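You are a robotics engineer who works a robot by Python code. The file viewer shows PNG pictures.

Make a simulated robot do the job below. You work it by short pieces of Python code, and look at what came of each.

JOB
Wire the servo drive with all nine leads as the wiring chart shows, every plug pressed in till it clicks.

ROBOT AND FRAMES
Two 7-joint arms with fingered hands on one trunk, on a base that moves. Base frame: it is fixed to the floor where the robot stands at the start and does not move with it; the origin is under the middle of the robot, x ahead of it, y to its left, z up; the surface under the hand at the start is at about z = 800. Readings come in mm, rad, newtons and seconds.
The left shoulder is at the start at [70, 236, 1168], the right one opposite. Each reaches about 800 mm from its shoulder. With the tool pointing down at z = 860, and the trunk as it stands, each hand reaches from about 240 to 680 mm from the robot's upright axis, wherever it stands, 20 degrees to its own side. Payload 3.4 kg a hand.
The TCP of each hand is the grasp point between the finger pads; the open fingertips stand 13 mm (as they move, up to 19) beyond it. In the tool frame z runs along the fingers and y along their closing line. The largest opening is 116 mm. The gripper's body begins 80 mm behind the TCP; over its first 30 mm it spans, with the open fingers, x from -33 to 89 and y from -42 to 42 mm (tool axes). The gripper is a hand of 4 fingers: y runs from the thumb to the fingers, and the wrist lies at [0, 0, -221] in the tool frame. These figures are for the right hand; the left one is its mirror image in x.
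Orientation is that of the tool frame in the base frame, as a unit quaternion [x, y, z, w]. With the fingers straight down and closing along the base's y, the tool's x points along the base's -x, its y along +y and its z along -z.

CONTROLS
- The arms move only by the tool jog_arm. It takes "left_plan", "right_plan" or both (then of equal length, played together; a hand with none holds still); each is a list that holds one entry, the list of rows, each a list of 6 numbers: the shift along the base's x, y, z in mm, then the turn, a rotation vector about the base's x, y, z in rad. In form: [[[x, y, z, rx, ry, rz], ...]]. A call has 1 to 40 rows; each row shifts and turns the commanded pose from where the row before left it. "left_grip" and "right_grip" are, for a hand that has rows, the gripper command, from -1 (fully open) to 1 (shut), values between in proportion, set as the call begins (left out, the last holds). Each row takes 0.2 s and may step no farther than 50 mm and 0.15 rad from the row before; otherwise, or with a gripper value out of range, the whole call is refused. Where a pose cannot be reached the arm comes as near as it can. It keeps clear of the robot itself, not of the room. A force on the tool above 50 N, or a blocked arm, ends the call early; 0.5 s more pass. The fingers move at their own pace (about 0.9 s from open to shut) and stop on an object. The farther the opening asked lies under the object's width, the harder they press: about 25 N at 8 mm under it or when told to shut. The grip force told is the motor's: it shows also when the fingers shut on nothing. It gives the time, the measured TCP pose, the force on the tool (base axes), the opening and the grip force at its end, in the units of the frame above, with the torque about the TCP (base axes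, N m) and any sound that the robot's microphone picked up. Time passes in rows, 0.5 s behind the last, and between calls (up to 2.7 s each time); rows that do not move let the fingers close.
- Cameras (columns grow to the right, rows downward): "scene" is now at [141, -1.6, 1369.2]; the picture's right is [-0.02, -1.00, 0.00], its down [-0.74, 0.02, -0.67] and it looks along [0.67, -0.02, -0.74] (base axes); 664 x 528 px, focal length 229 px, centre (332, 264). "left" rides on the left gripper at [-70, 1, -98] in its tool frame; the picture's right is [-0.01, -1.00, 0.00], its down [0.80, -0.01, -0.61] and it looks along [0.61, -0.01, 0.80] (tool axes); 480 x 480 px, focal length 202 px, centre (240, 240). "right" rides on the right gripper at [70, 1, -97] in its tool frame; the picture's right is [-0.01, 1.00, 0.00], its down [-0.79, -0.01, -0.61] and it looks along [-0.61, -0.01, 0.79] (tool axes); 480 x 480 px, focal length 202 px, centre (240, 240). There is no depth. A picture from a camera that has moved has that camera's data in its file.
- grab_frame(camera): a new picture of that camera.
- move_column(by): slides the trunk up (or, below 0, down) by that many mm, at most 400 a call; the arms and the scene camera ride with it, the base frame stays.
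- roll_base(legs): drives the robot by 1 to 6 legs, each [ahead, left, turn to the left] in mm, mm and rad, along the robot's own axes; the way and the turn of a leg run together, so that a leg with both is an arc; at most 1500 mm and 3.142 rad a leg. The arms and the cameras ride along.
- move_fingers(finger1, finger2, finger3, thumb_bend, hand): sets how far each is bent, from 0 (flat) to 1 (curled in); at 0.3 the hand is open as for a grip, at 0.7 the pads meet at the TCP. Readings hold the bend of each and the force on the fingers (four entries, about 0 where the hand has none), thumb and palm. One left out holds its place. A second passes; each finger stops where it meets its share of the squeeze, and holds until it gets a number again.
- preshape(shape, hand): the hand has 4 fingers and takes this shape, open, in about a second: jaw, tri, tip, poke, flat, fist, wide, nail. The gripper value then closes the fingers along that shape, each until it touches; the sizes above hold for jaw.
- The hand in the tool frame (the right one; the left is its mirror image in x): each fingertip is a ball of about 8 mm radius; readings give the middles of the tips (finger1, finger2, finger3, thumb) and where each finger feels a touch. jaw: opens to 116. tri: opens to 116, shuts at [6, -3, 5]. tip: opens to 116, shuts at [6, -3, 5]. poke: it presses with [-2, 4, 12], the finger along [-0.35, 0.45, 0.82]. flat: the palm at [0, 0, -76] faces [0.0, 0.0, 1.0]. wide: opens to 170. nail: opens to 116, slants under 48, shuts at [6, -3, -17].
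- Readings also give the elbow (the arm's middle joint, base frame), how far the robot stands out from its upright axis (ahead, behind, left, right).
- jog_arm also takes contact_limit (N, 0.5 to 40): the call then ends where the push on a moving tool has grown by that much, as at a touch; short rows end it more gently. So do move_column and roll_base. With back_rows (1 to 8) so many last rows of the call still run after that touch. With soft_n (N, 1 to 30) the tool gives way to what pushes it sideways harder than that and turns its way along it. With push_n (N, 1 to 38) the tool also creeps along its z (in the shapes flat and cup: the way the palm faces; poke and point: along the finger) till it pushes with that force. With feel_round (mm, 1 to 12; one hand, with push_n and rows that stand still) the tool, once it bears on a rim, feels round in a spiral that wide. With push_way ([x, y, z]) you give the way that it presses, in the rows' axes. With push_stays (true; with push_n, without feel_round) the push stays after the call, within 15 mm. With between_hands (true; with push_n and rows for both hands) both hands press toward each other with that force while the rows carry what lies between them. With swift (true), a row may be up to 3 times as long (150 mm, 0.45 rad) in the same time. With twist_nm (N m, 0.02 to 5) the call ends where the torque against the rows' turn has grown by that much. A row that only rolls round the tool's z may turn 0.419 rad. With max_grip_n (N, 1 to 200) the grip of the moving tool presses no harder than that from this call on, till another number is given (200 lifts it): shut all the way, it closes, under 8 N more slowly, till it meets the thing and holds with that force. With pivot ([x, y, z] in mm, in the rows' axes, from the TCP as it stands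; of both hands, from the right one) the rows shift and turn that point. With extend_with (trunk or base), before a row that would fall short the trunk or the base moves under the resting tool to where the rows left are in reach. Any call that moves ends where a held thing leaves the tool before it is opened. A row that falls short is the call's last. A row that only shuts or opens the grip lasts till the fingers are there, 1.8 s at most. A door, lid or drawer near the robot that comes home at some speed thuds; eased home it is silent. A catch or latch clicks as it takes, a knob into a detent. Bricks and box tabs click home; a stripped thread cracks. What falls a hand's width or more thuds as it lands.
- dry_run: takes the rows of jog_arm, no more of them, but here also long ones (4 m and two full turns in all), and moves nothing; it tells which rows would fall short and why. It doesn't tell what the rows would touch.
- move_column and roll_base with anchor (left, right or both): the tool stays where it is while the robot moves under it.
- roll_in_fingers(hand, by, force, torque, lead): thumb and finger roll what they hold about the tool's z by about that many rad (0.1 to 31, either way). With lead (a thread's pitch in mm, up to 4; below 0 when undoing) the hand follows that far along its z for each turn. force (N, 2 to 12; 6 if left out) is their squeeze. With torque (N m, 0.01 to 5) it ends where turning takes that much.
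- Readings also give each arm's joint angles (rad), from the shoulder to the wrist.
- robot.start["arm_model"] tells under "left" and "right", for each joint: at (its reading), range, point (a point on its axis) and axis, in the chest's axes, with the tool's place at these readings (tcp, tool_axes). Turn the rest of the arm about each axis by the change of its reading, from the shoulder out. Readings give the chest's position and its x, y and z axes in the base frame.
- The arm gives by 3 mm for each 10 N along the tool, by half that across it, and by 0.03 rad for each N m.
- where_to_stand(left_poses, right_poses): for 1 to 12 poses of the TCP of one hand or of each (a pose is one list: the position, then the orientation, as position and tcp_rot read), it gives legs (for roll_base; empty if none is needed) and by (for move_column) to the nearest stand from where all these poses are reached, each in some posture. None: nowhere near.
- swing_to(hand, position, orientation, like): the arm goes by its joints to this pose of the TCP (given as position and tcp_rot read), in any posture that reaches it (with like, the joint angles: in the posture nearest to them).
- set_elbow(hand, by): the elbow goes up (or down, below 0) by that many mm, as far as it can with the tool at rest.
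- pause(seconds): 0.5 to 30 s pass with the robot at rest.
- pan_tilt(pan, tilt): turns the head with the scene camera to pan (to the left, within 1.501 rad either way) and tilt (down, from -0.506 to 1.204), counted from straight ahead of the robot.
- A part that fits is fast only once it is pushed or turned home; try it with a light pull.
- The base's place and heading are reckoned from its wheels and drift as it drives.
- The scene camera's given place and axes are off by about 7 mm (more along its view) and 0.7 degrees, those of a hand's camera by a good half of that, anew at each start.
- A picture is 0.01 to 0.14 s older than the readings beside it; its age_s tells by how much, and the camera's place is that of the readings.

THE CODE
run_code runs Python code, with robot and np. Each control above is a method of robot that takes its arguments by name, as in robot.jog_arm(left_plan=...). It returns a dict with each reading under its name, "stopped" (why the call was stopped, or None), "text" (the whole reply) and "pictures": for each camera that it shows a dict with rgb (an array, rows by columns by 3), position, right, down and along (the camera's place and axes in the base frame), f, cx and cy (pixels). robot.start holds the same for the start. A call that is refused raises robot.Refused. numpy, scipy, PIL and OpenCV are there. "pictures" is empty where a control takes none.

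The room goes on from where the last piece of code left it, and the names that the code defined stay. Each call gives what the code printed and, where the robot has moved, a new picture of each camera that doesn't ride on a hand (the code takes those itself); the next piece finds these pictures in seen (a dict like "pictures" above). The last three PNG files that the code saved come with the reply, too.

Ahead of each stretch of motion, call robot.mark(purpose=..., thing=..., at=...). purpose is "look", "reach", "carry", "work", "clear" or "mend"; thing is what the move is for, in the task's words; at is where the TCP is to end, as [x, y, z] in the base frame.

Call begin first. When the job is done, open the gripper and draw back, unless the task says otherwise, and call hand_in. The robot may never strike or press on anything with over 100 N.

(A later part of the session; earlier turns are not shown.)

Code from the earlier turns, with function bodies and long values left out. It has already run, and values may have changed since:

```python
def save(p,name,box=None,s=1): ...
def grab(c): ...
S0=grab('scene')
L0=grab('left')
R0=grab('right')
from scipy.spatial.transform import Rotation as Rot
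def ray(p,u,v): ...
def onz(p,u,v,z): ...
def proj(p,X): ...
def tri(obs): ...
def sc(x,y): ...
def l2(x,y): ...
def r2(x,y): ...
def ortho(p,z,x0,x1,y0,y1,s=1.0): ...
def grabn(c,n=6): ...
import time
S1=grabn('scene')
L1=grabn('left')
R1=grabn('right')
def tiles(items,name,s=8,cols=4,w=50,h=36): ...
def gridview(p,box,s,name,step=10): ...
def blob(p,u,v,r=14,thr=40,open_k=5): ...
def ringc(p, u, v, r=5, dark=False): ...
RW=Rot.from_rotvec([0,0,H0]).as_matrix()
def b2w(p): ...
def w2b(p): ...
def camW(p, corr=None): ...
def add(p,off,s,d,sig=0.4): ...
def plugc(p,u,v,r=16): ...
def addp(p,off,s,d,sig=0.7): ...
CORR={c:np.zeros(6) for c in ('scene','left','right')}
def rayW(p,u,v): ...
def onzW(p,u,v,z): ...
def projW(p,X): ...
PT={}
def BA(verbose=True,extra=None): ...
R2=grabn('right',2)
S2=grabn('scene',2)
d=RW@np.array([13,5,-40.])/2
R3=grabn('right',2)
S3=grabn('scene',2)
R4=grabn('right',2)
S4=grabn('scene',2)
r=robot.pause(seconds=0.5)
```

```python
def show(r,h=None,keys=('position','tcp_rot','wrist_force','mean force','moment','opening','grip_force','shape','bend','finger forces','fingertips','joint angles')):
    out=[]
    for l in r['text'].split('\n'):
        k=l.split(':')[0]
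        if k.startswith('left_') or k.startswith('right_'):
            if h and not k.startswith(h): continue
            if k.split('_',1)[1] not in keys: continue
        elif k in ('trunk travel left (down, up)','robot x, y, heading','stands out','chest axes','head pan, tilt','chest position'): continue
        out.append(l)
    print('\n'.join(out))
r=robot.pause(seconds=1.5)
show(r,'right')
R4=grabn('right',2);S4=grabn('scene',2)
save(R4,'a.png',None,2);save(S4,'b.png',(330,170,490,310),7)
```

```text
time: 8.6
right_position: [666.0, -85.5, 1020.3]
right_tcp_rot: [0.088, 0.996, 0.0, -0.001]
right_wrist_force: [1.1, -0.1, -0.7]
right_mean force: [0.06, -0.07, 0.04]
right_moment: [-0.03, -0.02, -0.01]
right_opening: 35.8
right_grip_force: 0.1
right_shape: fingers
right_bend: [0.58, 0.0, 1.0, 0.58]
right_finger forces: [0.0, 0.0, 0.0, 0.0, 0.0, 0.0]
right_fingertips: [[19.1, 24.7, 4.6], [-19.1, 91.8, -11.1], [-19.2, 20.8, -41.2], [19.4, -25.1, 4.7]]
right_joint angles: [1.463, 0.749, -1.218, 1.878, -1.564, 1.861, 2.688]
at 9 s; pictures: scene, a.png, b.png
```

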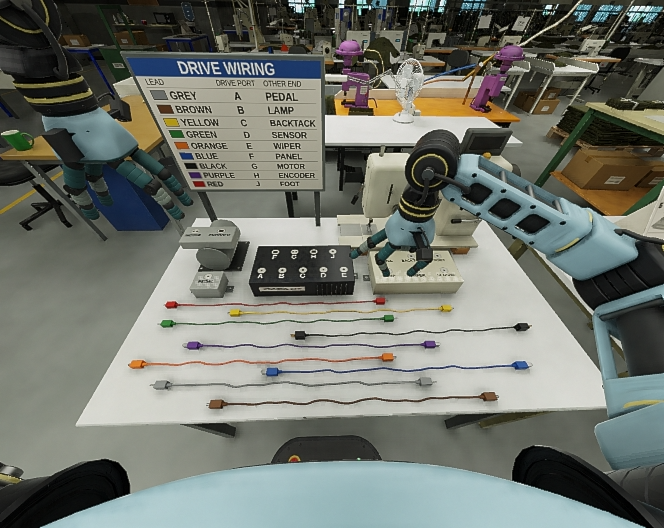

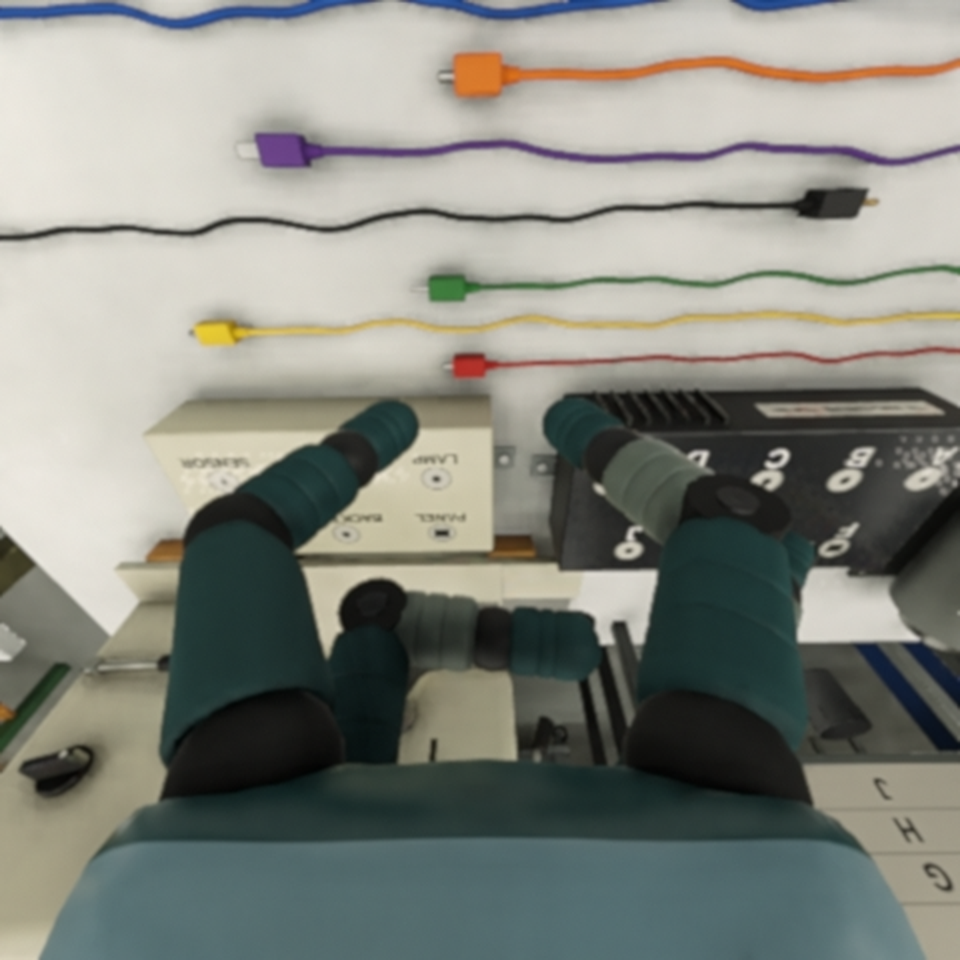

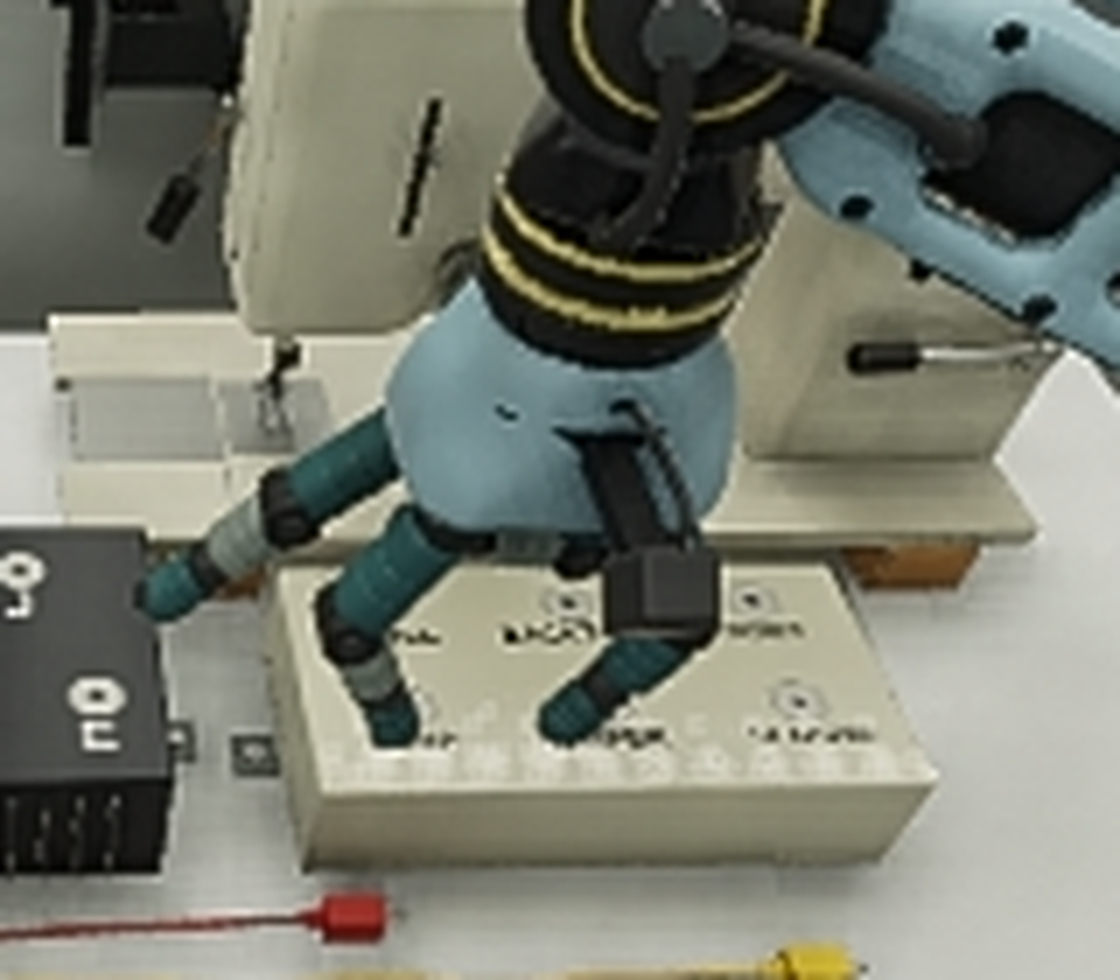

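```python
ST=r
def toolW(r,h):
    return RW.T@Rot.from_quat(r[h+'_tcp_rot']).as_matrix(), b2w(r[h+'_position'])
print(r['right_tcp_rot'],r['right_position'])
for p,c in ((R2,'right'),(R3,'right'),(R4,'right'),(S2,'scene'),(S3,'scene'),(S4,'scene')): p['cam']=c
Rt,pt=toolW(r,'right'); Rc,tc=camW(R4)
MOUNT={}
MOUNT['right']=(Rt.T@Rc,Rt.T@(tc-pt))
L4=grab('left');L4['cam']='left'
Rt,pt=toolW(r,'left'); Rc,tc=camW(L4)
MOUNT['left']=(Rt.T@Rc,Rt.T@(tc-pt))
with np.printoptions(precision=4): print(MOUNT)
def camT(h):
    R,t=MOUNT[h]; c=CORR[h]
    return R@Rot.from_rotvec(c[3:]).as_matrix(), t+R@c[:3]
def onx(h,u,v,x):
    R,t=camT(h); d=R@np.array([(u-240)/202.1,(v-240)/202.1,1]); return t+d*(x-t[0])/d[0]
def projT(h,X):
    R,t=camT(h); Y=(np.asarray(X,float)-t)@R
    return 240+202.1*Y[...,:2]/Y[...,2:]
print('tips proj',projT('right',r['right_fingertips'])*2)
for n,u,v,x in [('f1 tip',572,428,19),('f1 dip',607,458,19),('f1 knuckle',730,515,19),('f1 knuckle out',792,512,19),('f1 base',712,760,19),('th kn',240,525,19),('th kn out',188,530,19),('f3 tip',566,645,-19),('f3 dip',493,637,-19),('f3 kn',374,612,-19),('f3 kn out',340,612,-19),('f3 kn top',374,578,-19),('f3 link top',440,590,-19)]:
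    print(n,onx('right',u/2,v/2,x))
# open hand (R2)
for n,u,v,x in [('open tip',714,430,19),('open kn',780,520,19),('open kn out',838,525,19)]:
    print(n,onx('right',u/2,v/2,x))
AM=robot.start['arm_model']
def fk(h,q):
    m=AM[h]; T=np.eye(4); pts=[]
    for i in range(7):
        a=np.array(m['axis'][i]);a=a/np.linalg.norm(a);p=np.array(m['point'][i])
        pts.append((T[:3,:3]@p+T[:3,3],T[:3,:3]@a))
        Ti=np.eye(4);Ti[:3,:3]=Rot.from_rotvec(a*(q[i]-m['at'][i])).as_matrix();Ti[:3,3]=p-Ti[:3,:3]@p
        T=T@Ti
    R=T[:3,:3]@np.array(m['tool_axes']).T; p=T[:3,:3]@np.array(m['tcp'])+T[:3,3]
    return R,p,pts
CH=b2w(r['chest position']);print('chest',CH)
R_,p_,pts=fk('right',r['right_joint angles']);print(p_+CH,toolW(r,'right')[1],R_.round(2))
print('upper',np.linalg.norm(pts[3][0]-pts[1][0]),'fore',np.linalg.norm(pts[5][0]-pts[3][0]))
```

```text
[0.088, 0.996, 0.0, -0.001] [666.0, -85.5, 1020.3]
{'right': (array([[-0.0089, -0.7942, -0.6076],
       [ 1.    , -0.0066, -0.006 ],
       [ 0.0007, -0.6076,  0.7942]]), array([ 70.9682,   0.9892, -97.959 ])), 'left': (array([[-0.0072,  0.7958,  0.6055],
       [-1.    , -0.0067, -0.0031],
       [ 0.0017, -0.6055,  0.7958]]), array([-68.6471,   1.0393, -98.0275]))}
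tips proj [[560.1 410.9]
 [775.  547.4]
 [556.  639.2]
 [381.  410.6]]
f1 tip [19.  26.3 -4.8]
f1 dip [ 19.   31.9 -18.7]
f1 knuckle [ 19.   50.6 -38.6]
f1 knuckle out [ 19.   63.  -37.8]
f1 base [ 19.   28.4 -79.4]
th kn [ 19.  -42.9 -40.8]
th kn out [ 19.  -52.  -42.1]
f3 tip [-19.   22.9 -42.8]
f3 dip [-19.    5.4 -40.7]
f3 kn [-19.  -25.4 -33.4]
f3 kn out [-19.  -34.2 -33.4]
f3 kn top [-19.  -27.7 -22.3]
f3 link top [-19.   -8.7 -26.5]
open tip [19.  62.5 -6.1]
open kn [ 19.   59.3 -40. ]
open kn out [ 19.   69.3 -41.5]
chest [   3.9    4.9 1169.9]
[ 443.4 -149.7 1022.9] [ 445.1 -150.7 1020.3] [[-1.  0.  0.]
 [ 0.  1. -0.]
 [-0. -0. -1.]]
upper 274.97141674069513 fore 304.7781843151447
at 9 s; pictures: none, as the robot has not moved
```

```python
SG={'right':1,'left':-1}
PINCH={'right':np.array([19.,0,4.6]),'left':np.array([-19.,0,4.6])}
def toolR(h,n,w,th):
    # n: nose direction, w: plug's top at grasp; th: tilt
    n=np.array(n,float);w=np.array(w,float)
    z=n*np.sin(th)-w*np.cos(th); x=SG[h]*(n*np.cos(th)+w*np.sin(th))
    return np.stack([x,np.cross(z,x),z],1)
def pose(h,P,n,w,th):
    R=toolR(h,n,w,th); return R,np.array(P,float)-R@PINCH[h]
def yawv(a): a=np.radians(a); return np.array([np.cos(a),np.sin(a),0])
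TH=np.radians(30)
def gpose(h,P,noseyaw,th=None): return pose(h,P,yawv(noseyaw),[0,0,1],TH if th is None else th)
def ipose(h,P,yaw,th=None): return pose(h,P,[0,0,-1],-yawv(yaw),TH if th is None else th)  # yaw: the way the hand points
LIM={h:np.array(AM[h]['range']) for h in AM}
def ik(h,R,p,q0,ch,iters=60,wlim=0.3):
    q=np.array(q0,float); lo,hi=LIM[h].T; mid=(lo+hi)/2; half=(hi-lo)/2
    for it in range(iters):
        Rq,pq,pts=fk(h,q); pq=pq+ch
        e=np.concatenate([(p-pq)/200,Rot.from_matrix(R@Rq.T).as_rotvec()])
        J=np.array([np.concatenate([np.cross(a,pq-ch-o)/200,a]) for o,a in pts]).T
        Jp=J.T@np.linalg.inv(J@J.T+1e-3*np.eye(6))
        g=-((q-mid)/half)**7/half*wlim
        dq=Jp@e+(np.eye(7)-Jp@J)@g
        dq*=min(1,0.25/np.abs(dq).max())
        q=np.clip(q+dq,lo+.02,hi-.02)
        if np.abs(dq).max()<2e-3: break
    Rq,pq,pts=fk(h,q)
    return q,np.linalg.norm(p-pq-ch)+200*np.linalg.norm(Rot.from_matrix(R@Rq.T).as_rotvec()),pts[3][0]+ch
rng=np.random.default_rng(0)
def iks(h,R,p,ch,n=12):
    out=[]
    for i in range(n):
        lo,hi=LIM[h].T
        q,e,el=ik(h,R,p,lo+(hi-lo)*rng.uniform(.1,.9,7),ch)
        if e<3 and not any(np.abs(q-o[0]).max()<0.6 for o in out): out.append((q,el))
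    return out
def rep(name,h,Rp,ch=CH):
    s=iks(h,*Rp,ch)
    print(name,h)
    for q,el in s: print('    ',q.round(2).tolist(),'elbow',el.round(0),'margin %.2f'%np.min(np.minimum(q-LIM[h][:,0],LIM[h][:,1]-q)))
t=time.time()
rep('purpleL','left',gpose('left',PT['purpleL'],90))
rep('purpleR','right',gpose('right',PT['purpleR'],-90))
rep('ENC','left',ipose('left',PT['ENCODER']+[0,0,16],0))
rep('H','right',ipose('right',PT['H']+[0,0,16],0))
ch=CH+[100,0,0]
rep('blackL','left',gpose('left',PT['blackL'],90),ch)
rep('blackR','right',gpose('right',PT['blackR'],-90),ch)
rep('MOTOR +y','left',ipose('left',PT['MOTOR']+[0,0,16],90),ch)
rep('G +y','right',ipose('right',PT['G']+[0,0,16],90),ch)
print(time.time()-t)
```

```text
purpleL left
     [-0.09, -0.21, -0.01, 2.07, 2.36, 1.87, -0.3] elbow [ 77. 183. 901.] margin 0.13
     [1.05, 1.01, -1.59, 2.07, -2.26, 1.79, 1.13] elbow [ 218.  457. 1086.] margin 0.22
     [1.42, 0.96, -2.0, 2.07, 1.03, -1.63, -1.9] elbow [ 245.  450. 1133.] margin 0.37
purpleR right
     [1.36, 0.76, -1.93, 2.04, -2.05, 1.71, 1.38] elbow [ 280. -402. 1116.] margin 0.29
     [1.15, 0.8, -1.7, 2.04, 0.97, -1.84, -1.83] elbow [ 261. -409. 1081.] margin 0.17
     [-0.12, -0.31, -0.16, 2.04, -0.9, -1.9, 2.95] elbow [  70. -144.  910.] margin 0.05
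     [-0.11, -0.26, -0.18, 2.04, 2.28, 1.93, -0.17] elbow [  71. -155.  906.] margin 0.08
ENC left
     [1.12, 1.04, -1.3, 1.65, -2.65, 0.69, 2.61] elbow [ 220.  463. 1107.] margin 0.22
     [0.63, 0.83, -0.59, 1.65, -2.68, 0.85, 2.19] elbow [ 207.  431. 1025.] margin 0.18
     [-1.06, 2.37, 0.51, 1.65, 0.24, -0.46, 0.46] elbow [ 262.  421. 1249.] margin 0.09
     [0.92, 1.0, -1.04, 1.65, 0.49, -0.74, -0.67] elbow [ 215.  457. 1080.] margin 0.87
H right
     [1.72, -0.1, -2.3, 1.32, 0.67, -1.0, 0.49] elbow [ 341. -182. 1192.] margin 0.26
     [1.0, 0.09, -1.33, 1.32, -0.03, -1.22, -0.23] elbow [ 306. -228. 1027.] margin 0.49
     [0.54, -0.21, -0.68, 1.32, 2.61, 1.08, 2.39] elbow [ 226. -157.  956.] margin 0.19
blackL left
     [1.47, -0.02, -2.04, 1.78, -1.63, 1.64, 1.84] elbow [ 441.  209. 1131.] margin 0.37
     [1.51, -0.04, -2.08, 1.78, 1.55, -1.6, -1.3] elbow [ 442.  204. 1141.] margin 0.36
blackR right
     [1.89, -0.14, 2.47, 2.1, -0.71, -0.24, 0.6] elbow [ 437. -212. 1235.] margin 0.10
     [-0.04, -0.12, 0.66, 2.1, -0.47, -1.64, 2.34] elbow [ 184. -217.  896.] margin 0.29
     [1.01, 1.65, -1.64, 2.1, -2.34, 1.33, 0.72] elbow [ 175. -507. 1165.] margin 0.41
     [-0.78, 1.22, 0.33, 2.1, -2.52, 1.54, 0.48] elbow [ 130. -491. 1089.] margin 0.34
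     [1.76, -0.27, 2.36, 2.1, 2.18, 0.37, -2.16] elbow [ 438. -177. 1203.] margin 0.13
MOTOR +y left
     [0.76, -0.1, 0.03, 1.16, -1.17, -1.75, -0.3] elbow [379. 215. 993.] margin 0.26
     [1.64, 0.49, -2.05, 1.16, 0.99, -1.84, 0.65] elbow [ 424.  348. 1176.] margin 0.16
G +y right
     [1.75, 0.09, -2.48, 1.18, -2.51, -0.67, 2.66] elbow [ 444. -240. 1197.] margin 0.09
     [1.57, 0.25, -2.12, 1.19, 0.02, 0.6, -0.14] elbow [ 442. -276. 1156.] margin 0.45
     [1.21, 0.34, -1.51, 1.19, -0.89, 0.74, 0.33] elbow [ 422. -295. 1077.] margin 0.74
     [0.76, 0.11, -0.7, 1.18, -1.7, 1.17, 0.48] elbow [ 376. -244.  988.] margin 0.52
     [0.91, 0.24, -0.99, 1.19, 1.71, -1.0, -2.66] elbow [ 395. -273. 1016.] margin 0.34
4.2744410037994385
at 9 s; pictures: none, as the robot has not moved
```

```python
def triW(obs):
    A=np.zeros((3,3));b=np.zeros(3)
    for p,u,v in obs:
        o,d=rayW(p,u,v)
        if p.get('pre'):
            Rb=Rot.from_rotvec([0,0,np.radians(.25)]).as_matrix(); o=Rb@o+[5.3,1.6,0]; d=Rb@d
        M=np.eye(3)-np.outer(d,d);A+=M;b+=M@o
    return np.linalg.solve(A,b)
def s1(x,y): return (S1,100+x/2.5,100+y/2.5)
print('knob',triW([sc(722,470),(R1,204,334),(R4,196,356)]))
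print('bed corner',triW([s1(597,362),(R1,288.5,272.5),sc(586,558)]))
print('head top left',triW([s1(678,132),sc(668,322)]))
print('chart BL',triW([s1(228,224),sc(250,392)]),'BR',triW([s1(560,224),sc(557,417),(R1,358,360)]))
print('chart TR',triW([(S1,324,56),sc(560,70)]))
print('posts',onzW(*s1(545,314),800))
for u,v in [(77,425),(600,408),(195,217),(488,218)]: print('table',onzW(S1,u,v,800))
print('motor back top',triW([s1(315,298),sc(305,465)]),'front',triW([s1(283,395),sc(272,545)]))
print('lever',triW([s1(890,301),(R1,55,360)]))
```

```text
knob [ 681.2 -213.1  985.9]
bed corner [703.7 -46.6 831.8]
head top left [ 808.8 -128.9 1099.2]
chart BL [848.7 462.4 955.9] BR [ 677.9   -0.8 1039.2]
chart TR [ 838.4    4.8 1304.2]
posts [848.9  34.3 800. ]
table [205.8 516.4 800. ]
table [ 218.  -603.2  800. ]
table [903.3 536.2 800. ]
table [ 899.3 -676.1  800. ]
motor back top [710.4 318.3 932.6] front [611.2 344.6 868. ]
lever [ 486.1 -254.9 1104.9]
at 9 s; pictures: none, as the robot has not moved
```

```python
def caps(h,open_=20.):
    s=SG[h]; L=[]
    def seg(a,b,ra,rb,name,n=4):
        for t in np.linspace(0,1,n): L.append((np.array(a)*(1-t)+np.array(b)*t,ra*(1-t)+rb*t,name))
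    ty=open_/2+8; ky=44.5+(open_-20)*0.16
    for g in (1,-1):
        seg((19,g*ty,4.6),(19,g*(ty+9),-14),8,9,'tip');seg((19,g*(ty+9),-14),(19,g*ky,-38),9,11,'fing');seg((19,g*ky,-38),(19,g*27,-80),11,14,'prox')
    seg((-19,21,-41),(-19,-29,-33),8,11,'curl3');seg((-19,-29,-33),(-19,-27,-80),11,14,'curl3')
    seg((-19,-18,-16),(-19,33,-33),8,11,'curl2');seg((-19,33,-33),(-19,27,-80),11,14,'curl2')
    for x in (-15,15):
        for y in (-24,24): seg((x,y,-94),(x,y,-120),18,18,'palm',2)
    seg((0,0,-150),(0,0,-221),42,52,'wrist')
    seg((77,0,-105),(33,0,-125),16,9,'cam')
    P=np.array([l[0] for l in L],float);P[:,0]*=s
    return P,np.array([l[1] for l in L]),[l[2] for l in L]
ENV={'table':([203,-680,700],[905,535,800]),'drive':([518,-79,800],[663,218,870]),'mach':([519,-396,800],[645,-140,860]),'ped':([512,308,800],[576,386,849]),
 'motbox':([621,277,895],[694,426,924]),'motor':([600,300,800],[770,400,912]),'bed':([700,-560,800],[890,-40,850]),'head':([735,-560,880],[850,-120,1110]),'chart':([835,-10,950],[860,480,1320])}
def clear(h,R,p,open_=20.,q=None,ch=None,env=None,skip=()):
    P,rad,nm=caps(h,open_); X=P@R.T+p; nm=list(nm)
    if q is not None:
        _,_,pts=fk(h,q); e=pts[3][0]+ch; w=pts[5][0]+ch; s=pts[1][0]+ch
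        A=np.array([e+(w-e)*t for t in np.linspace(0,1,6)]+[s+(e-s)*t for t in np.linspace(0,1,5)])
        X=np.vstack([X,A]);rad=np.concatenate([rad,np.full(11,55.)]);nm+=['arm']*11
    best=(1e9,)
    for k,(lo,hi) in (env or ENV).items():
        d=np.linalg.norm(np.maximum(0,np.maximum(np.array(lo)-X,X-np.array(hi))),axis=1)-rad
        for i in range(len(d)):
            if (k,nm[i]) in skip: d[i]=1e9
        i=d.argmin()
        if d[i]<best[0]: best=(round(float(d[i]),1),k,nm[i])
    return best
def swingcheck(h,q0,q1,ch=None):
    ch=CH if ch is None else ch
    for t in np.linspace(0,1,9):
        q=np.array(q0)*(1-t)+np.array(q1)*t; R,p,pts=fk(h,q)
        print('  ',(p+ch).round(0),R[:,2].round(2).tolist(),'elbow',(pts[3][0]+ch).round(0),clear(h,R,p+ch,30,q,ch))
QG={}
for h,k,yw,q0 in (('left','blueL',90,[1.42,.5,-2,2,1.2,-1.6,-1.6]),('right','blueR',-90,[1.15,1.2,-1.7,2.04,.97,-1.6,-2.0])):
    for dz in (0,110):
        R,p=gpose(h,PT[k]+[0,0,dz+3],yw)
        q,e,el=ik(h,R,p,q0,CH,100); print(h,dz,q.round(2).tolist(),round(e,1),el,clear(h,R,p,30,q,CH))
    QG[h]=q
    swingcheck(h,ST[h+'_joint angles'],q)
```

```text
left 0 [1.51, 0.18, -2.08, 1.94, 1.44, -1.62, -1.33] 0.0 [ 343.4  264.3 1140.9] (4.1, 'table', 'curl2')
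left 110 [1.91, 0.19, -2.02, 2.09, 1.81, -1.59, -1.37] 0.0 [ 332.8  266.1 1250.4] (114.1, 'table', 'curl2')
   [ 450.  306. 1167.] [0.0, -0.0, -1.0] elbow [ 164.  411. 1365.] (274.2, 'motor', 'tip')
   [ 482.  311. 1189.] [0.34, -0.55, -0.77] elbow [ 107.  468. 1321.] (271.4, 'motbox', 'tip')
   [ 527.  332. 1230.] [0.64, -0.73, -0.24] elbow [  82.  504. 1250.] (279.1, 'chart', 'tip')
   [ 580.  352. 1230.] [0.81, -0.56, 0.13] elbow [  98.  514. 1175.] (229.0, 'chart', 'tip')
   [ 632.  294. 1174.] [0.89, -0.44, 0.11] elbow [ 151.  499. 1121.] (168.5, 'motbox', 'cam')
   [ 628.  139. 1098.] [0.8, -0.56, -0.2] elbow [ 221.  461. 1104.] (140.0, 'motbox', 'cam')
   [ 522.   -9. 1016.] [0.45, -0.64, -0.62] elbow [ 287.  405. 1128.] (119.7, 'drive', 'tip')
   [378. -19. 933.] [0.09, -0.25, -0.96] elbow [ 328.  338. 1182.] (114.7, 'table', 'tip')
   [300. 108. 918.] [-0.0, 0.5, -0.87] elbow [ 333.  266. 1250.] (114.1, 'table', 'curl2')
right 0 [0.98, 1.55, -1.6, 2.21, 0.78, -1.48, -2.27] 0.0 [  98.9 -504.5 1150. ] (4.0, 'table', 'curl2')
right 110 [0.9, 1.73, -1.17, 2.39, 1.05, -1.66, -2.42] 0.0 [  64.  -505.8 1189.7] (114.0, 'table', 'curl2')
   [ 443. -150. 1023.] [0.0, -0.0, -1.0] elbow [ 289. -398. 1157.] (173.7, 'drive', 'tip')
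   [ 413.  -73. 1029.] [-0.11, 0.5, -0.86] elbow [ 266. -424. 1146.] (171.1, 'drive', 'tip')
   [ 411.  -25. 1084.] [-0.08, 0.86, -0.51] elbow [ 240. -446. 1138.] (199.3, 'drive', 'fing')
   [ 455.  -28. 1146.] [0.18, 0.98, -0.13] elbow [ 211. -466. 1135.] (229.9, 'drive', 'cam')
   [ 525.  -88. 1167.] [0.57, 0.82, 0.05] elbow [ 180. -482. 1137.] (185.0, 'head', 'tip')
   [ 575. -191. 1125.] [0.89, 0.46, -0.06] elbow [ 150. -494. 1143.] (136.1, 'head', 'tip')
   [ 558. -305. 1036.] [0.91, 0.03, -0.4] elbow [ 119. -502. 1154.] (138.8, 'mach', 'fing')
   [ 461. -398.  950.] [0.58, -0.32, -0.75] elbow [  90. -506. 1170.] (100.4, 'mach', 'tip')
   [ 308. -452.  918.] [-0.0, -0.5, -0.87] elbow [  64. -506. 1190.] (114.0, 'table', 'curl2')
at 9 s; pictures: none, as the robot has not moved
```

```python
def swing(h,R,p,like):
    return robot.swing_to(hand=h,position=w2b(p).tolist(),orientation=Rot.from_matrix(RW@R).as_quat().tolist(),like=[float(x) for x in like])
robot.mark(purpose='reach',thing='blue lead, right plug',at=w2b(gpose('right',PT['blueR']+[0,0,113],-90)[1]).tolist())
r=robot.move_fingers(hand='right',finger2=0.88,finger1=0.59,thumb_bend=0.59)
r=robot.move_fingers(hand='left',finger3=1.0,finger1=0.59,thumb_bend=0.59)
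r=swing('right',*gpose('right',PT['blueR']+[0,0,113],-90),QG['right'])
show(r)
```

```text
time: 17.0
left_position: [752.0, 361.2, 1165.0]
left_tcp_rot: [0.087, 0.996, 0.0, -0.001]
left_wrist_force: [-0.2, 0.3, 0.7]
left_moment: [-0.02, 0.01, 0.0]
left_opening: 32.9
left_grip_force: 0.1
left_shape: fingers
left_bend: [0.59, 0.3, 1.0, 0.59]
left_finger forces: [0.0, 0.0, 0.0, 0.0, 0.0, 0.0]
left_fingertips: [[-19.1, 24.1, 4.7], [19.2, 66.2, 4.6], [19.7, 21.1, -42.9], [-18.8, -24.2, 3.5]]
left_joint angles: [-0.335, 2.419, 0.536, 1.607, -0.782, 1.58, -1.152]
right_position: [477.9, -358.2, 918.0]
right_tcp_rot: [-0.622, 0.74, -0.167, -0.196]
right_wrist_force: [-1.0, -0.6, 0.3]
right_moment: [0.02, 0.01, 0.01]
right_opening: 32.7
right_grip_force: 0.1
right_shape: fingers
right_bend: [0.59, 0.84, 1.0, 0.59]
right_finger forces: [0.1, 0.0, 0.0, 0.1, 0.0, 0.0]
right_fingertips: [[18.8, 24.2, 4.6], [-19.9, -11.1, -15.7], [-18.4, 18.5, -44.1], [19.5, -24.0, 5.1]]
right_joint angles: [0.86, 1.744, -1.131, 2.395, 1.054, -1.651, -2.416]
at 17 s; pictures: scene
```

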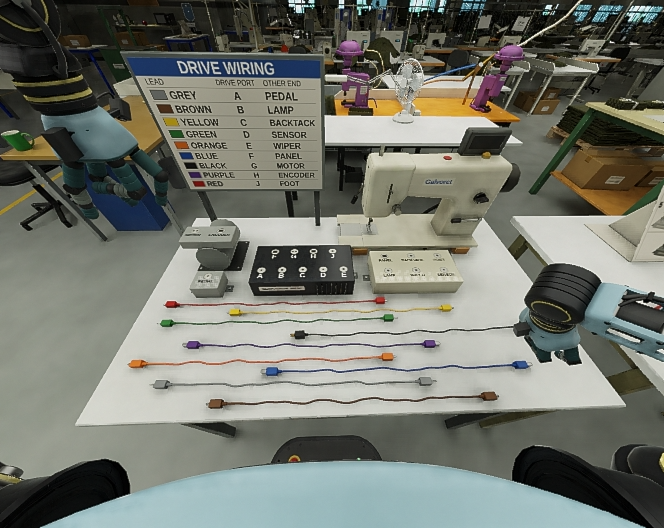

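```python
S5=grabn('scene',3);S5['cam']='scene'
robot.mark(purpose='reach',thing='blue lead, left plug',at=w2b(gpose('left',PT['blueL']+[0,0,113],90)[1]).tolist())
r=robot.move_fingers(hand='left',finger2=0.88)
r=swing('left',*gpose('left',PT['blueL']+[0,0,113],90),QG['left'])
show(r); ST=r
def g(c,n=2):
    p=grabn(c,n);p['cam']=c;return p
L5=g('left');R5=g('right');S6=g('scene')
save(L5,'a.png',None,2);save(R5,'b.png',None,2)
print(r['chest position'])
```

```text
time: 23.5
left_position: [568.2, 195.2, 917.3]
left_tcp_rot: [-0.622, 0.739, 0.167, 0.197]
left_wrist_force: [0.9, -0.7, 0.8]
left_moment: [0.01, -0.01, -0.01]
left_opening: 33.2
left_grip_force: 0.0
left_shape: fingers
left_bend: [0.59, 0.84, 1.0, 0.59]
left_finger forces: [0.0, 0.1, 0.1, 0.1, 0.1, 0.0]
left_fingertips: [[-19.1, 24.1, 4.7], [18.8, -9.5, -15.8], [18.9, 18.6, -44.5], [-18.8, -24.2, 3.5]]
left_joint angles: [1.868, 0.22, -1.993, 2.105, 1.773, -1.634, -1.356]
right_position: [478.4, -359.8, 918.2]
right_tcp_rot: [-0.622, 0.739, -0.168, -0.197]
right_wrist_force: [0.5, 0.0, -0.3]
right_moment: [-0.01, 0.01, 0.02]
right_opening: 32.7
right_grip_force: 0.0
right_shape: fingers
right_bend: [0.59, 0.84, 1.0, 0.59]
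right_finger forces: [0.0, 0.0, 0.0, 0.0, 0.0, 0.0]
right_fingertips: [[18.8, 24.2, 4.6], [-19.9, -11.1, -15.7], [-18.4, 18.5, -44.1], [19.5, -24.0, 5.1]]
right_joint angles: [0.822, 1.74, -1.101, 2.393, 1.051, -1.648, -2.407]
[255.9, 141.9, 1169.8]
at 24 s; pictures: scene, a.png, b.png
```

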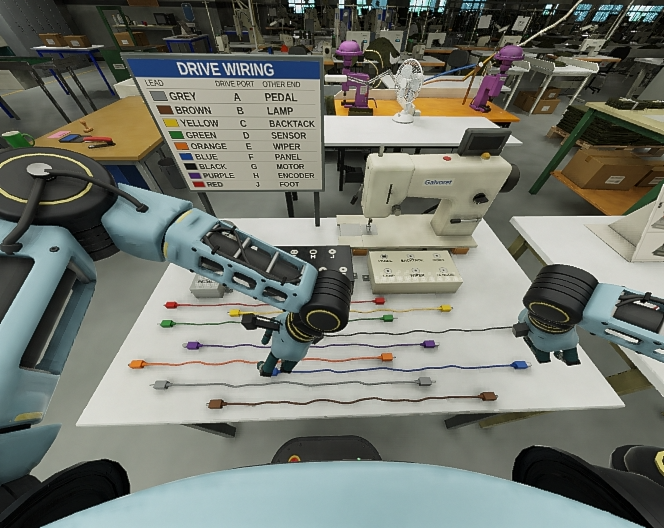

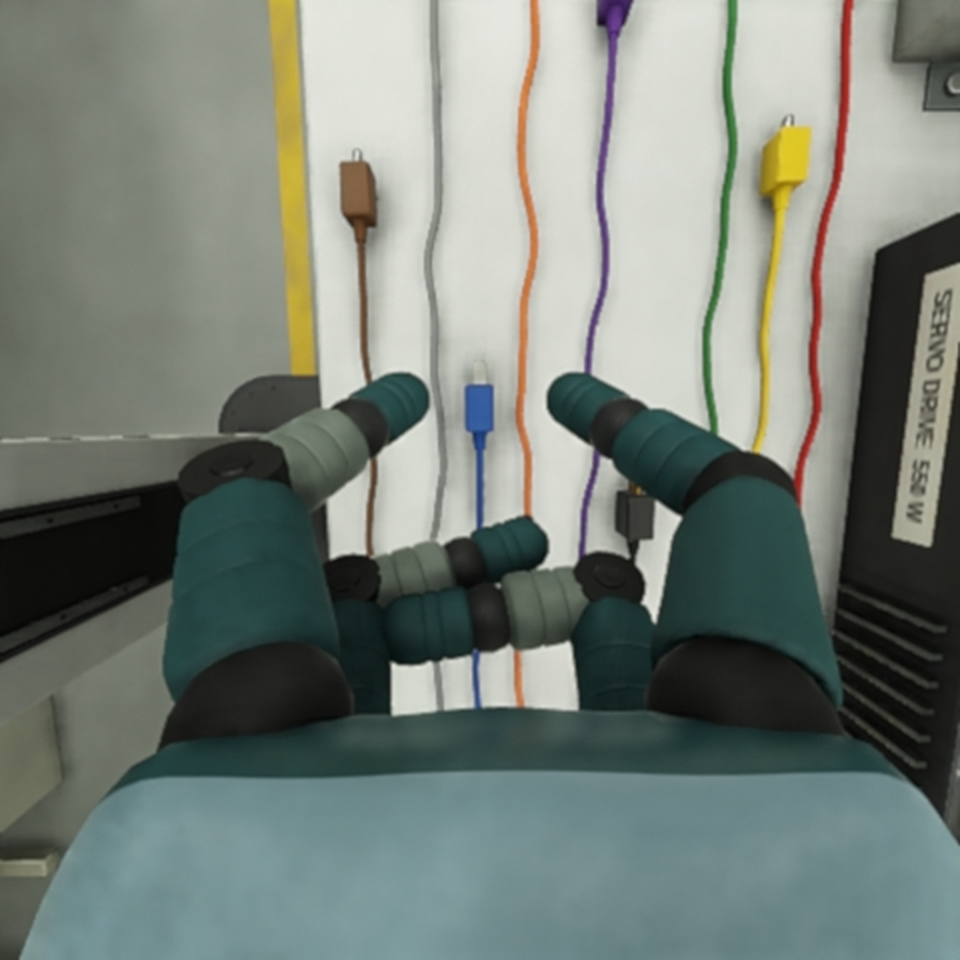

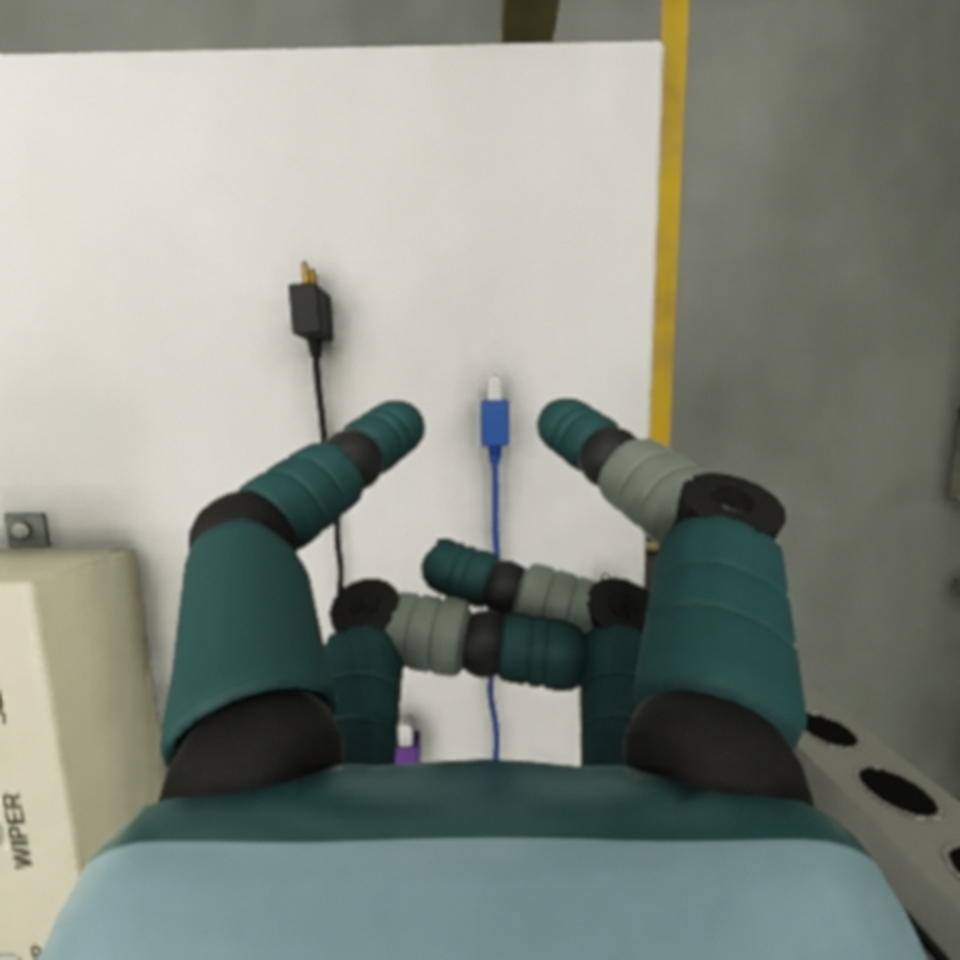

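```python
L5=g('left',6);R5=g('right',6)
tiles([(L5,240,200),(R5,247,207),(R5,155,152),(L5,317,256),(L5,179,95),(L5,393,80),(R5,203,370),(S5,385,256)],'a.png',7,4,44,56)
tiles([(R4,221,266),(R3,221,266),(R1,225,257),(S5,275,252),(S5,295,252),(S5,314,251),(S5,196,230),(S5,221,230)],'b.png',16,4,20,16)
tiles([(S5,271,372),(S5,520,365),(S5,193,345),(S5,430,344),(R3,138,75),(L0,290,50),(R0,222,214),(R0,430,218)],'c.png',9,4,40,30)
```

```text
at 24 s; pictures: a.png, b.png, c.png
```

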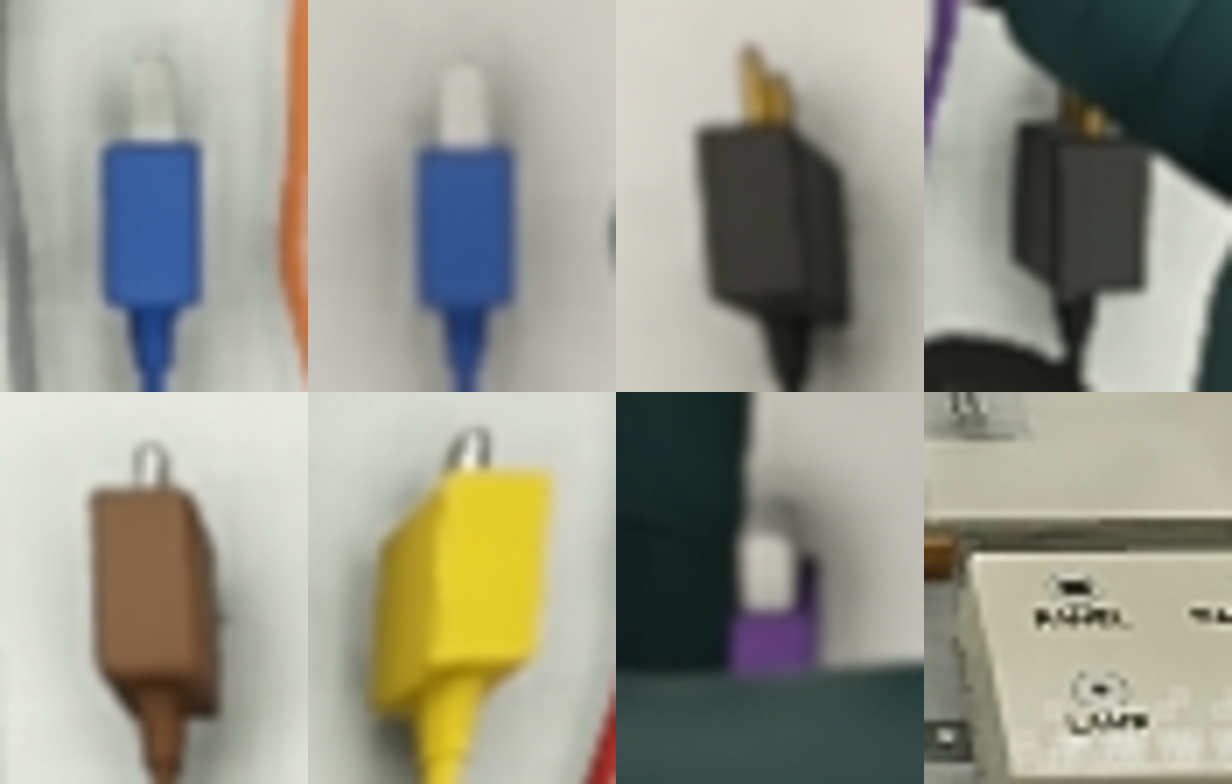

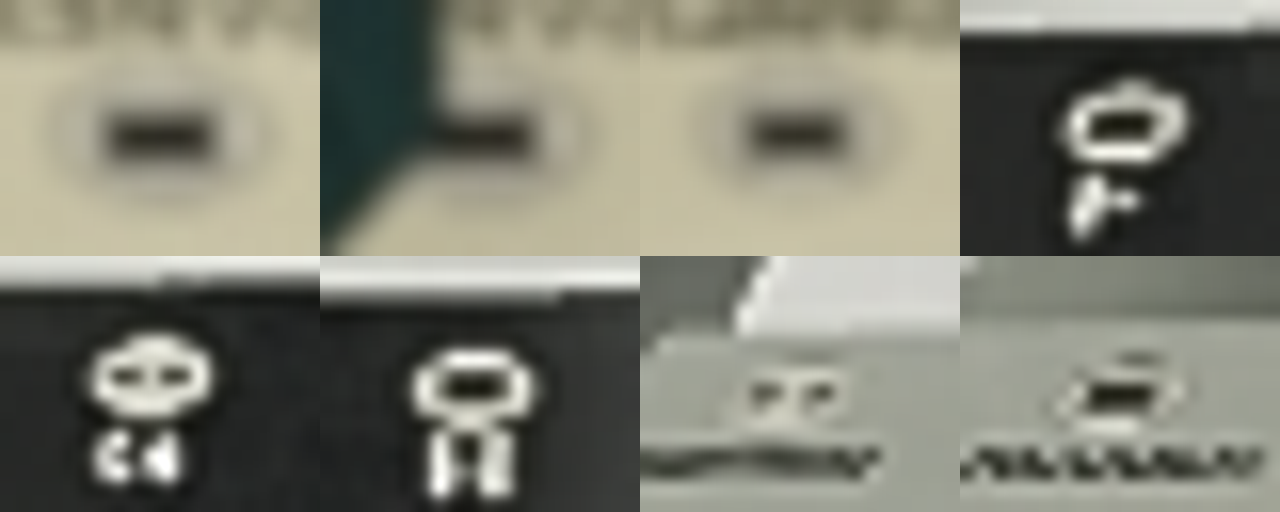

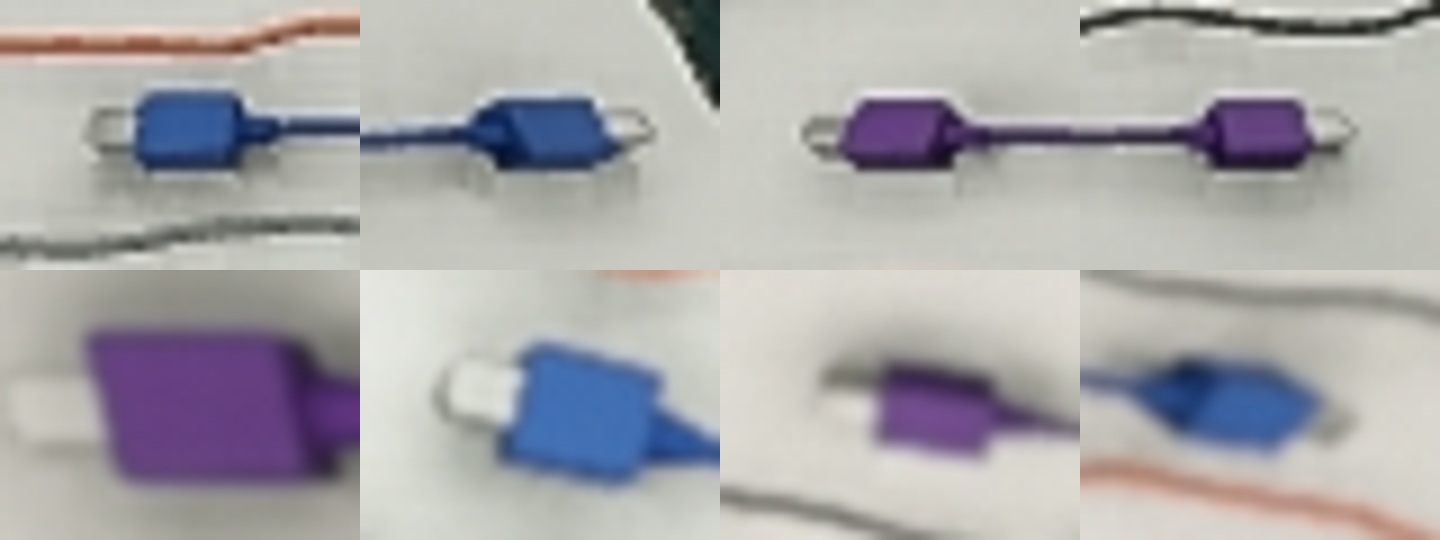

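```python
def best_ik(h,R,p,ch,seeds):
    out=[]
    for q0 in seeds:
        q,e,el=ik(h,R,p,q0,ch,80,0.5)
        m=np.min(np.minimum(q-LIM[h][:,0],LIM[h][:,1]-q))
        out.append((e>2,-m,q,e,el))
    out.sort(key=lambda o:o[:2]); return out[0][2:],-out[0][1]
sL=[[1.64,.49,-2.05,1.16,.99,-1.84,.65],[1.9,.2,-2.4,1.3,1.2,-1.8,.6]]
sR=[[1.57,.25,-2.12,1.19,.02,.6,-.14],[1.21,.34,-1.51,1.19,-.89,.74,.33],[1.2,.4,-1.5,1.2,2.0,-.7,-2.5]]
for d in ([100,0,0],[130,0,0],[130,-100,0],[130,-180,0],[150,-100,0],[150,-180,0],[130,-180,60],[100,-220,0]):
    ch=CH+d; print(d)
    for h,k,s in (('left','F',sL),('right','PANEL',sR),('left','MOTOR',sL),('right','G',sR),('left','ENCODER',sL),('right','H',sR)):
        (q,e,el),m=best_ik(h,*ipose(h,PT[k]+[0,0,16],90),ch,s)
        print('   ',h,k,q.round(2).tolist(),'err %.1f margin %.2f'%(e,m))
```

```text
[100, 0, 0]
    left F [1.5, -0.18, -2.17, 0.76, 1.32, -1.96, 0.89] err 0.1 margin 0.05
    right PANEL [1.22, 0.94, -1.57, 1.25, -0.55, 1.13, -0.14] err 0.0 margin 0.88
    left MOTOR [1.69, 0.47, -2.14, 1.16, 1.06, -1.81, 0.67] err 0.0 margin 0.20
    right G [1.21, 0.34, -1.5, 1.19, -0.89, 0.74, 0.33] err 0.0 margin 0.74
    left ENCODER [1.71, 0.26, -2.22, 1.09, 1.24, -1.85, 0.76] err 0.0 margin 0.16
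    right H [1.18, 0.5, -1.47, 1.27, -0.86, 0.81, 0.27] err 0.0 margin 0.90
[130, 0, 0]
    left F [1.6, -0.13, -2.25, 1.01, 1.48, -1.95, 1.05] err 0.1 margin 0.06
    right PANEL [1.19, 1.05, -1.57, 1.42, -0.57, 1.07, -0.12] err 0.0 margin 0.94
    left MOTOR [1.77, 0.54, -2.21, 1.36, 1.12, -1.83, 0.78] err 0.0 margin 0.18
    right G [1.21, 0.42, -1.55, 1.37, -0.93, 0.65, 0.42] err 0.0 margin 0.82
    left ENCODER [1.8, 0.31, -2.28, 1.3, 1.32, -1.85, 0.88] err 0.0 margin 0.16
    right H [1.18, 0.58, -1.51, 1.45, -0.89, 0.72, 0.34] err 0.0 margin 0.98
[130, -100, 0]
    left F [1.7, 0.18, -2.3, 1.33, 1.4, -1.86, 1.09] err 0.0 margin 0.14
    right PANEL [1.09, 0.89, -1.42, 1.53, -0.78, 0.89, 0.12] err 0.0 margin 0.98
    left MOTOR [1.65, 0.8, -2.03, 1.34, 0.83, -1.77, 0.58] err 0.0 margin 0.23
    right G [1.22, 0.09, -1.55, 1.1, -1.0, 0.62, 0.5] err 0.0 margin 0.49
    left ENCODER [1.75, 0.61, -2.18, 1.38, 1.05, -1.83, 0.74] err 0.0 margin 0.18
    right H [1.21, 0.29, -1.55, 1.27, -0.97, 0.63, 0.46] err 0.0 margin 0.69
[130, -180, 0]
    left F [1.71, 0.42, -2.28, 1.46, 1.23, -1.83, 1.03] err 0.0 margin 0.17
    right PANEL [1.13, 0.72, -1.48, 1.53, -0.87, 0.75, 0.27] err 0.0 margin 0.98
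    left MOTOR [1.51, 0.93, -1.82, 1.22, 0.65, -1.66, 0.39] err 0.0 margin 0.34
    right G [1.23, -0.26, -1.57, 0.66, -0.88, 0.65, 0.38] err 0.1 margin 0.14
    left ENCODER [1.65, 0.81, -2.02, 1.34, 0.82, -1.77, 0.57] err 0.0 margin 0.23
    right H [1.22, 0.01, -1.55, 1.01, -0.99, 0.62, 0.48] err 0.0 margin 0.41
[150, -100, 0]
    left F [1.74, 0.2, -2.32, 1.44, 1.44, -1.86, 1.16] err 0.0 margin 0.15
    right PANEL [1.07, 0.95, -1.43, 1.63, -0.79, 0.85, 0.14] err 0.0 margin 0.88
    left MOTOR [1.69, 0.86, -2.06, 1.46, 0.84, -1.8, 0.62] err 0.0 margin 0.20
    right G [1.21, 0.14, -1.56, 1.22, -1.09, 0.57, 0.6] err 0.0 margin 0.54
    left ENCODER [1.8, 0.66, -2.22, 1.49, 1.07, -1.84, 0.8] err 0.0 margin 0.16
    right H [1.21, 0.34, -1.56, 1.39, -1.04, 0.58, 0.55] err 0.0 margin 0.74
[150, -180, 0]
    left F [1.75, 0.45, -2.32, 1.56, 1.25, -1.84, 1.1] err 0.0 margin 0.17
    right PANEL [1.13, 0.77, -1.51, 1.63, -0.89, 0.7, 0.3] err 0.0 margin 0.88
    left MOTOR [1.53, 1.01, -1.84, 1.34, 0.65, -1.7, 0.42] err 0.0 margin 0.31
    right G [1.2, -0.18, -1.56, 0.85, -1.03, 0.59, 0.53] err 0.0 margin 0.22
    left ENCODER [1.68, 0.88, -2.05, 1.46, 0.83, -1.8, 0.61] err 0.0 margin 0.21
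    right H [1.21, 0.06, -1.56, 1.14, -1.08, 0.57, 0.6] err 0.0 margin 0.46
[130, -180, 60]
    left F [1.5, 0.4, -2.2, 1.32, 1.1, -1.81, 1.03] err 0.0 margin 0.20
    right PANEL [1.01, 0.64, -1.46, 1.39, -0.85, 0.75, 0.11] err 0.0 margin 1.05
    left MOTOR [1.33, 0.87, -1.73, 1.11, 0.59, -1.59, 0.44] err 0.0 margin 0.42
    right G [1.09, -0.37, -1.51, 0.42, -0.85, 0.7, 0.14] err 9.6 margin 0.03
    left ENCODER [1.46, 0.77, -1.93, 1.24, 0.74, -1.71, 0.61] err 0.0 margin 0.29
    right H [1.09, -0.08, -1.53, 0.8, -0.92, 0.64, 0.26] err 0.0 margin 0.32
[100, -220, 0]
    left F [1.63, 0.5, -2.19, 1.32, 1.08, -1.81, 0.87] err 0.0 margin 0.19
    right PANEL [1.16, 0.54, -1.48, 1.33, -0.87, 0.77, 0.27] err 0.0 margin 0.94
    left MOTOR [1.41, 0.81, -1.65, 0.88, 0.57, -1.52, 0.22] err 0.0 margin 0.49
    right G [1.26, -0.35, -1.7, 0.3, -0.6, 0.74, 0.21] err 123.2 margin 0.05
    left ENCODER [1.53, 0.77, -1.85, 1.08, 0.71, -1.67, 0.4] err 0.0 margin 0.33
    right H [1.24, -0.36, -1.55, 0.37, -0.75, 0.8, 0.19] err 0.6 margin 0.04
at 24 s; pictures: none, as the robot has not moved
```

```python
print('base front',onzW(S1,332,436,250),onzW(S0,275,465,250),onzW(S0,385,465,250))
for z in (200,250,300):print(z,onzW(L0,300,157,z),onzW(L0,254,195,z),onzW(L0,339,185,z),onzW(L0,296,214,z))
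print('col',triW([(L5,0,219),(L5,0,219.1),(L1,275,232)]))
for n,(u,v) in dict(a=(274,215),b=(298,333),c=(313,215),d=(330,315)).items():
    o,d=rayW(L0,u,v)
    print(n,[(o+d*(y-o[1])/d[1]).round(0).tolist() for y in ((60,) if n in 'ab' else (-60,))])
print('legs',onzW(S0,230,365,0),onzW(S0,423,397,0),onzW(S0,455,402,0))
save(L0,'a.png',(230,140,480,420),4)
```

```text
base front [220.8 -18.3 250. ] [-123.3   29.7  250. ] [ -59.3 -374.1  250. ]
200 [   5.5 -146.3  200. ] [-237.9   36.   200. ] [ -96.1 -409.8  200. ] [-313.  -241.1  200. ]
250 [  16.4 -129.8  250. ] [-215.6   43.9  250. ] [ -80.4 -380.9  250. ] [-287.1 -220.1  250. ]
300 [  27.3 -113.3  300. ] [-193.2   51.8  300. ] [ -64.7 -352.   300. ] [-261.2 -199.1  300. ]
col [273.2 159.5 982.6]
a [[-28.0, 60.0, 778.0]]
b [[-48.0, 60.0, 1102.0]]
c [[-22.0, -60.0, 751.0]]
d [[-118.0, -60.0, 1014.0]]
legs [246.3 465.5  -0. ] [ 257.1 -621.2   -0. ] [ 260.2 -787.     0. ]
at 24 s; pictures: a.png
```

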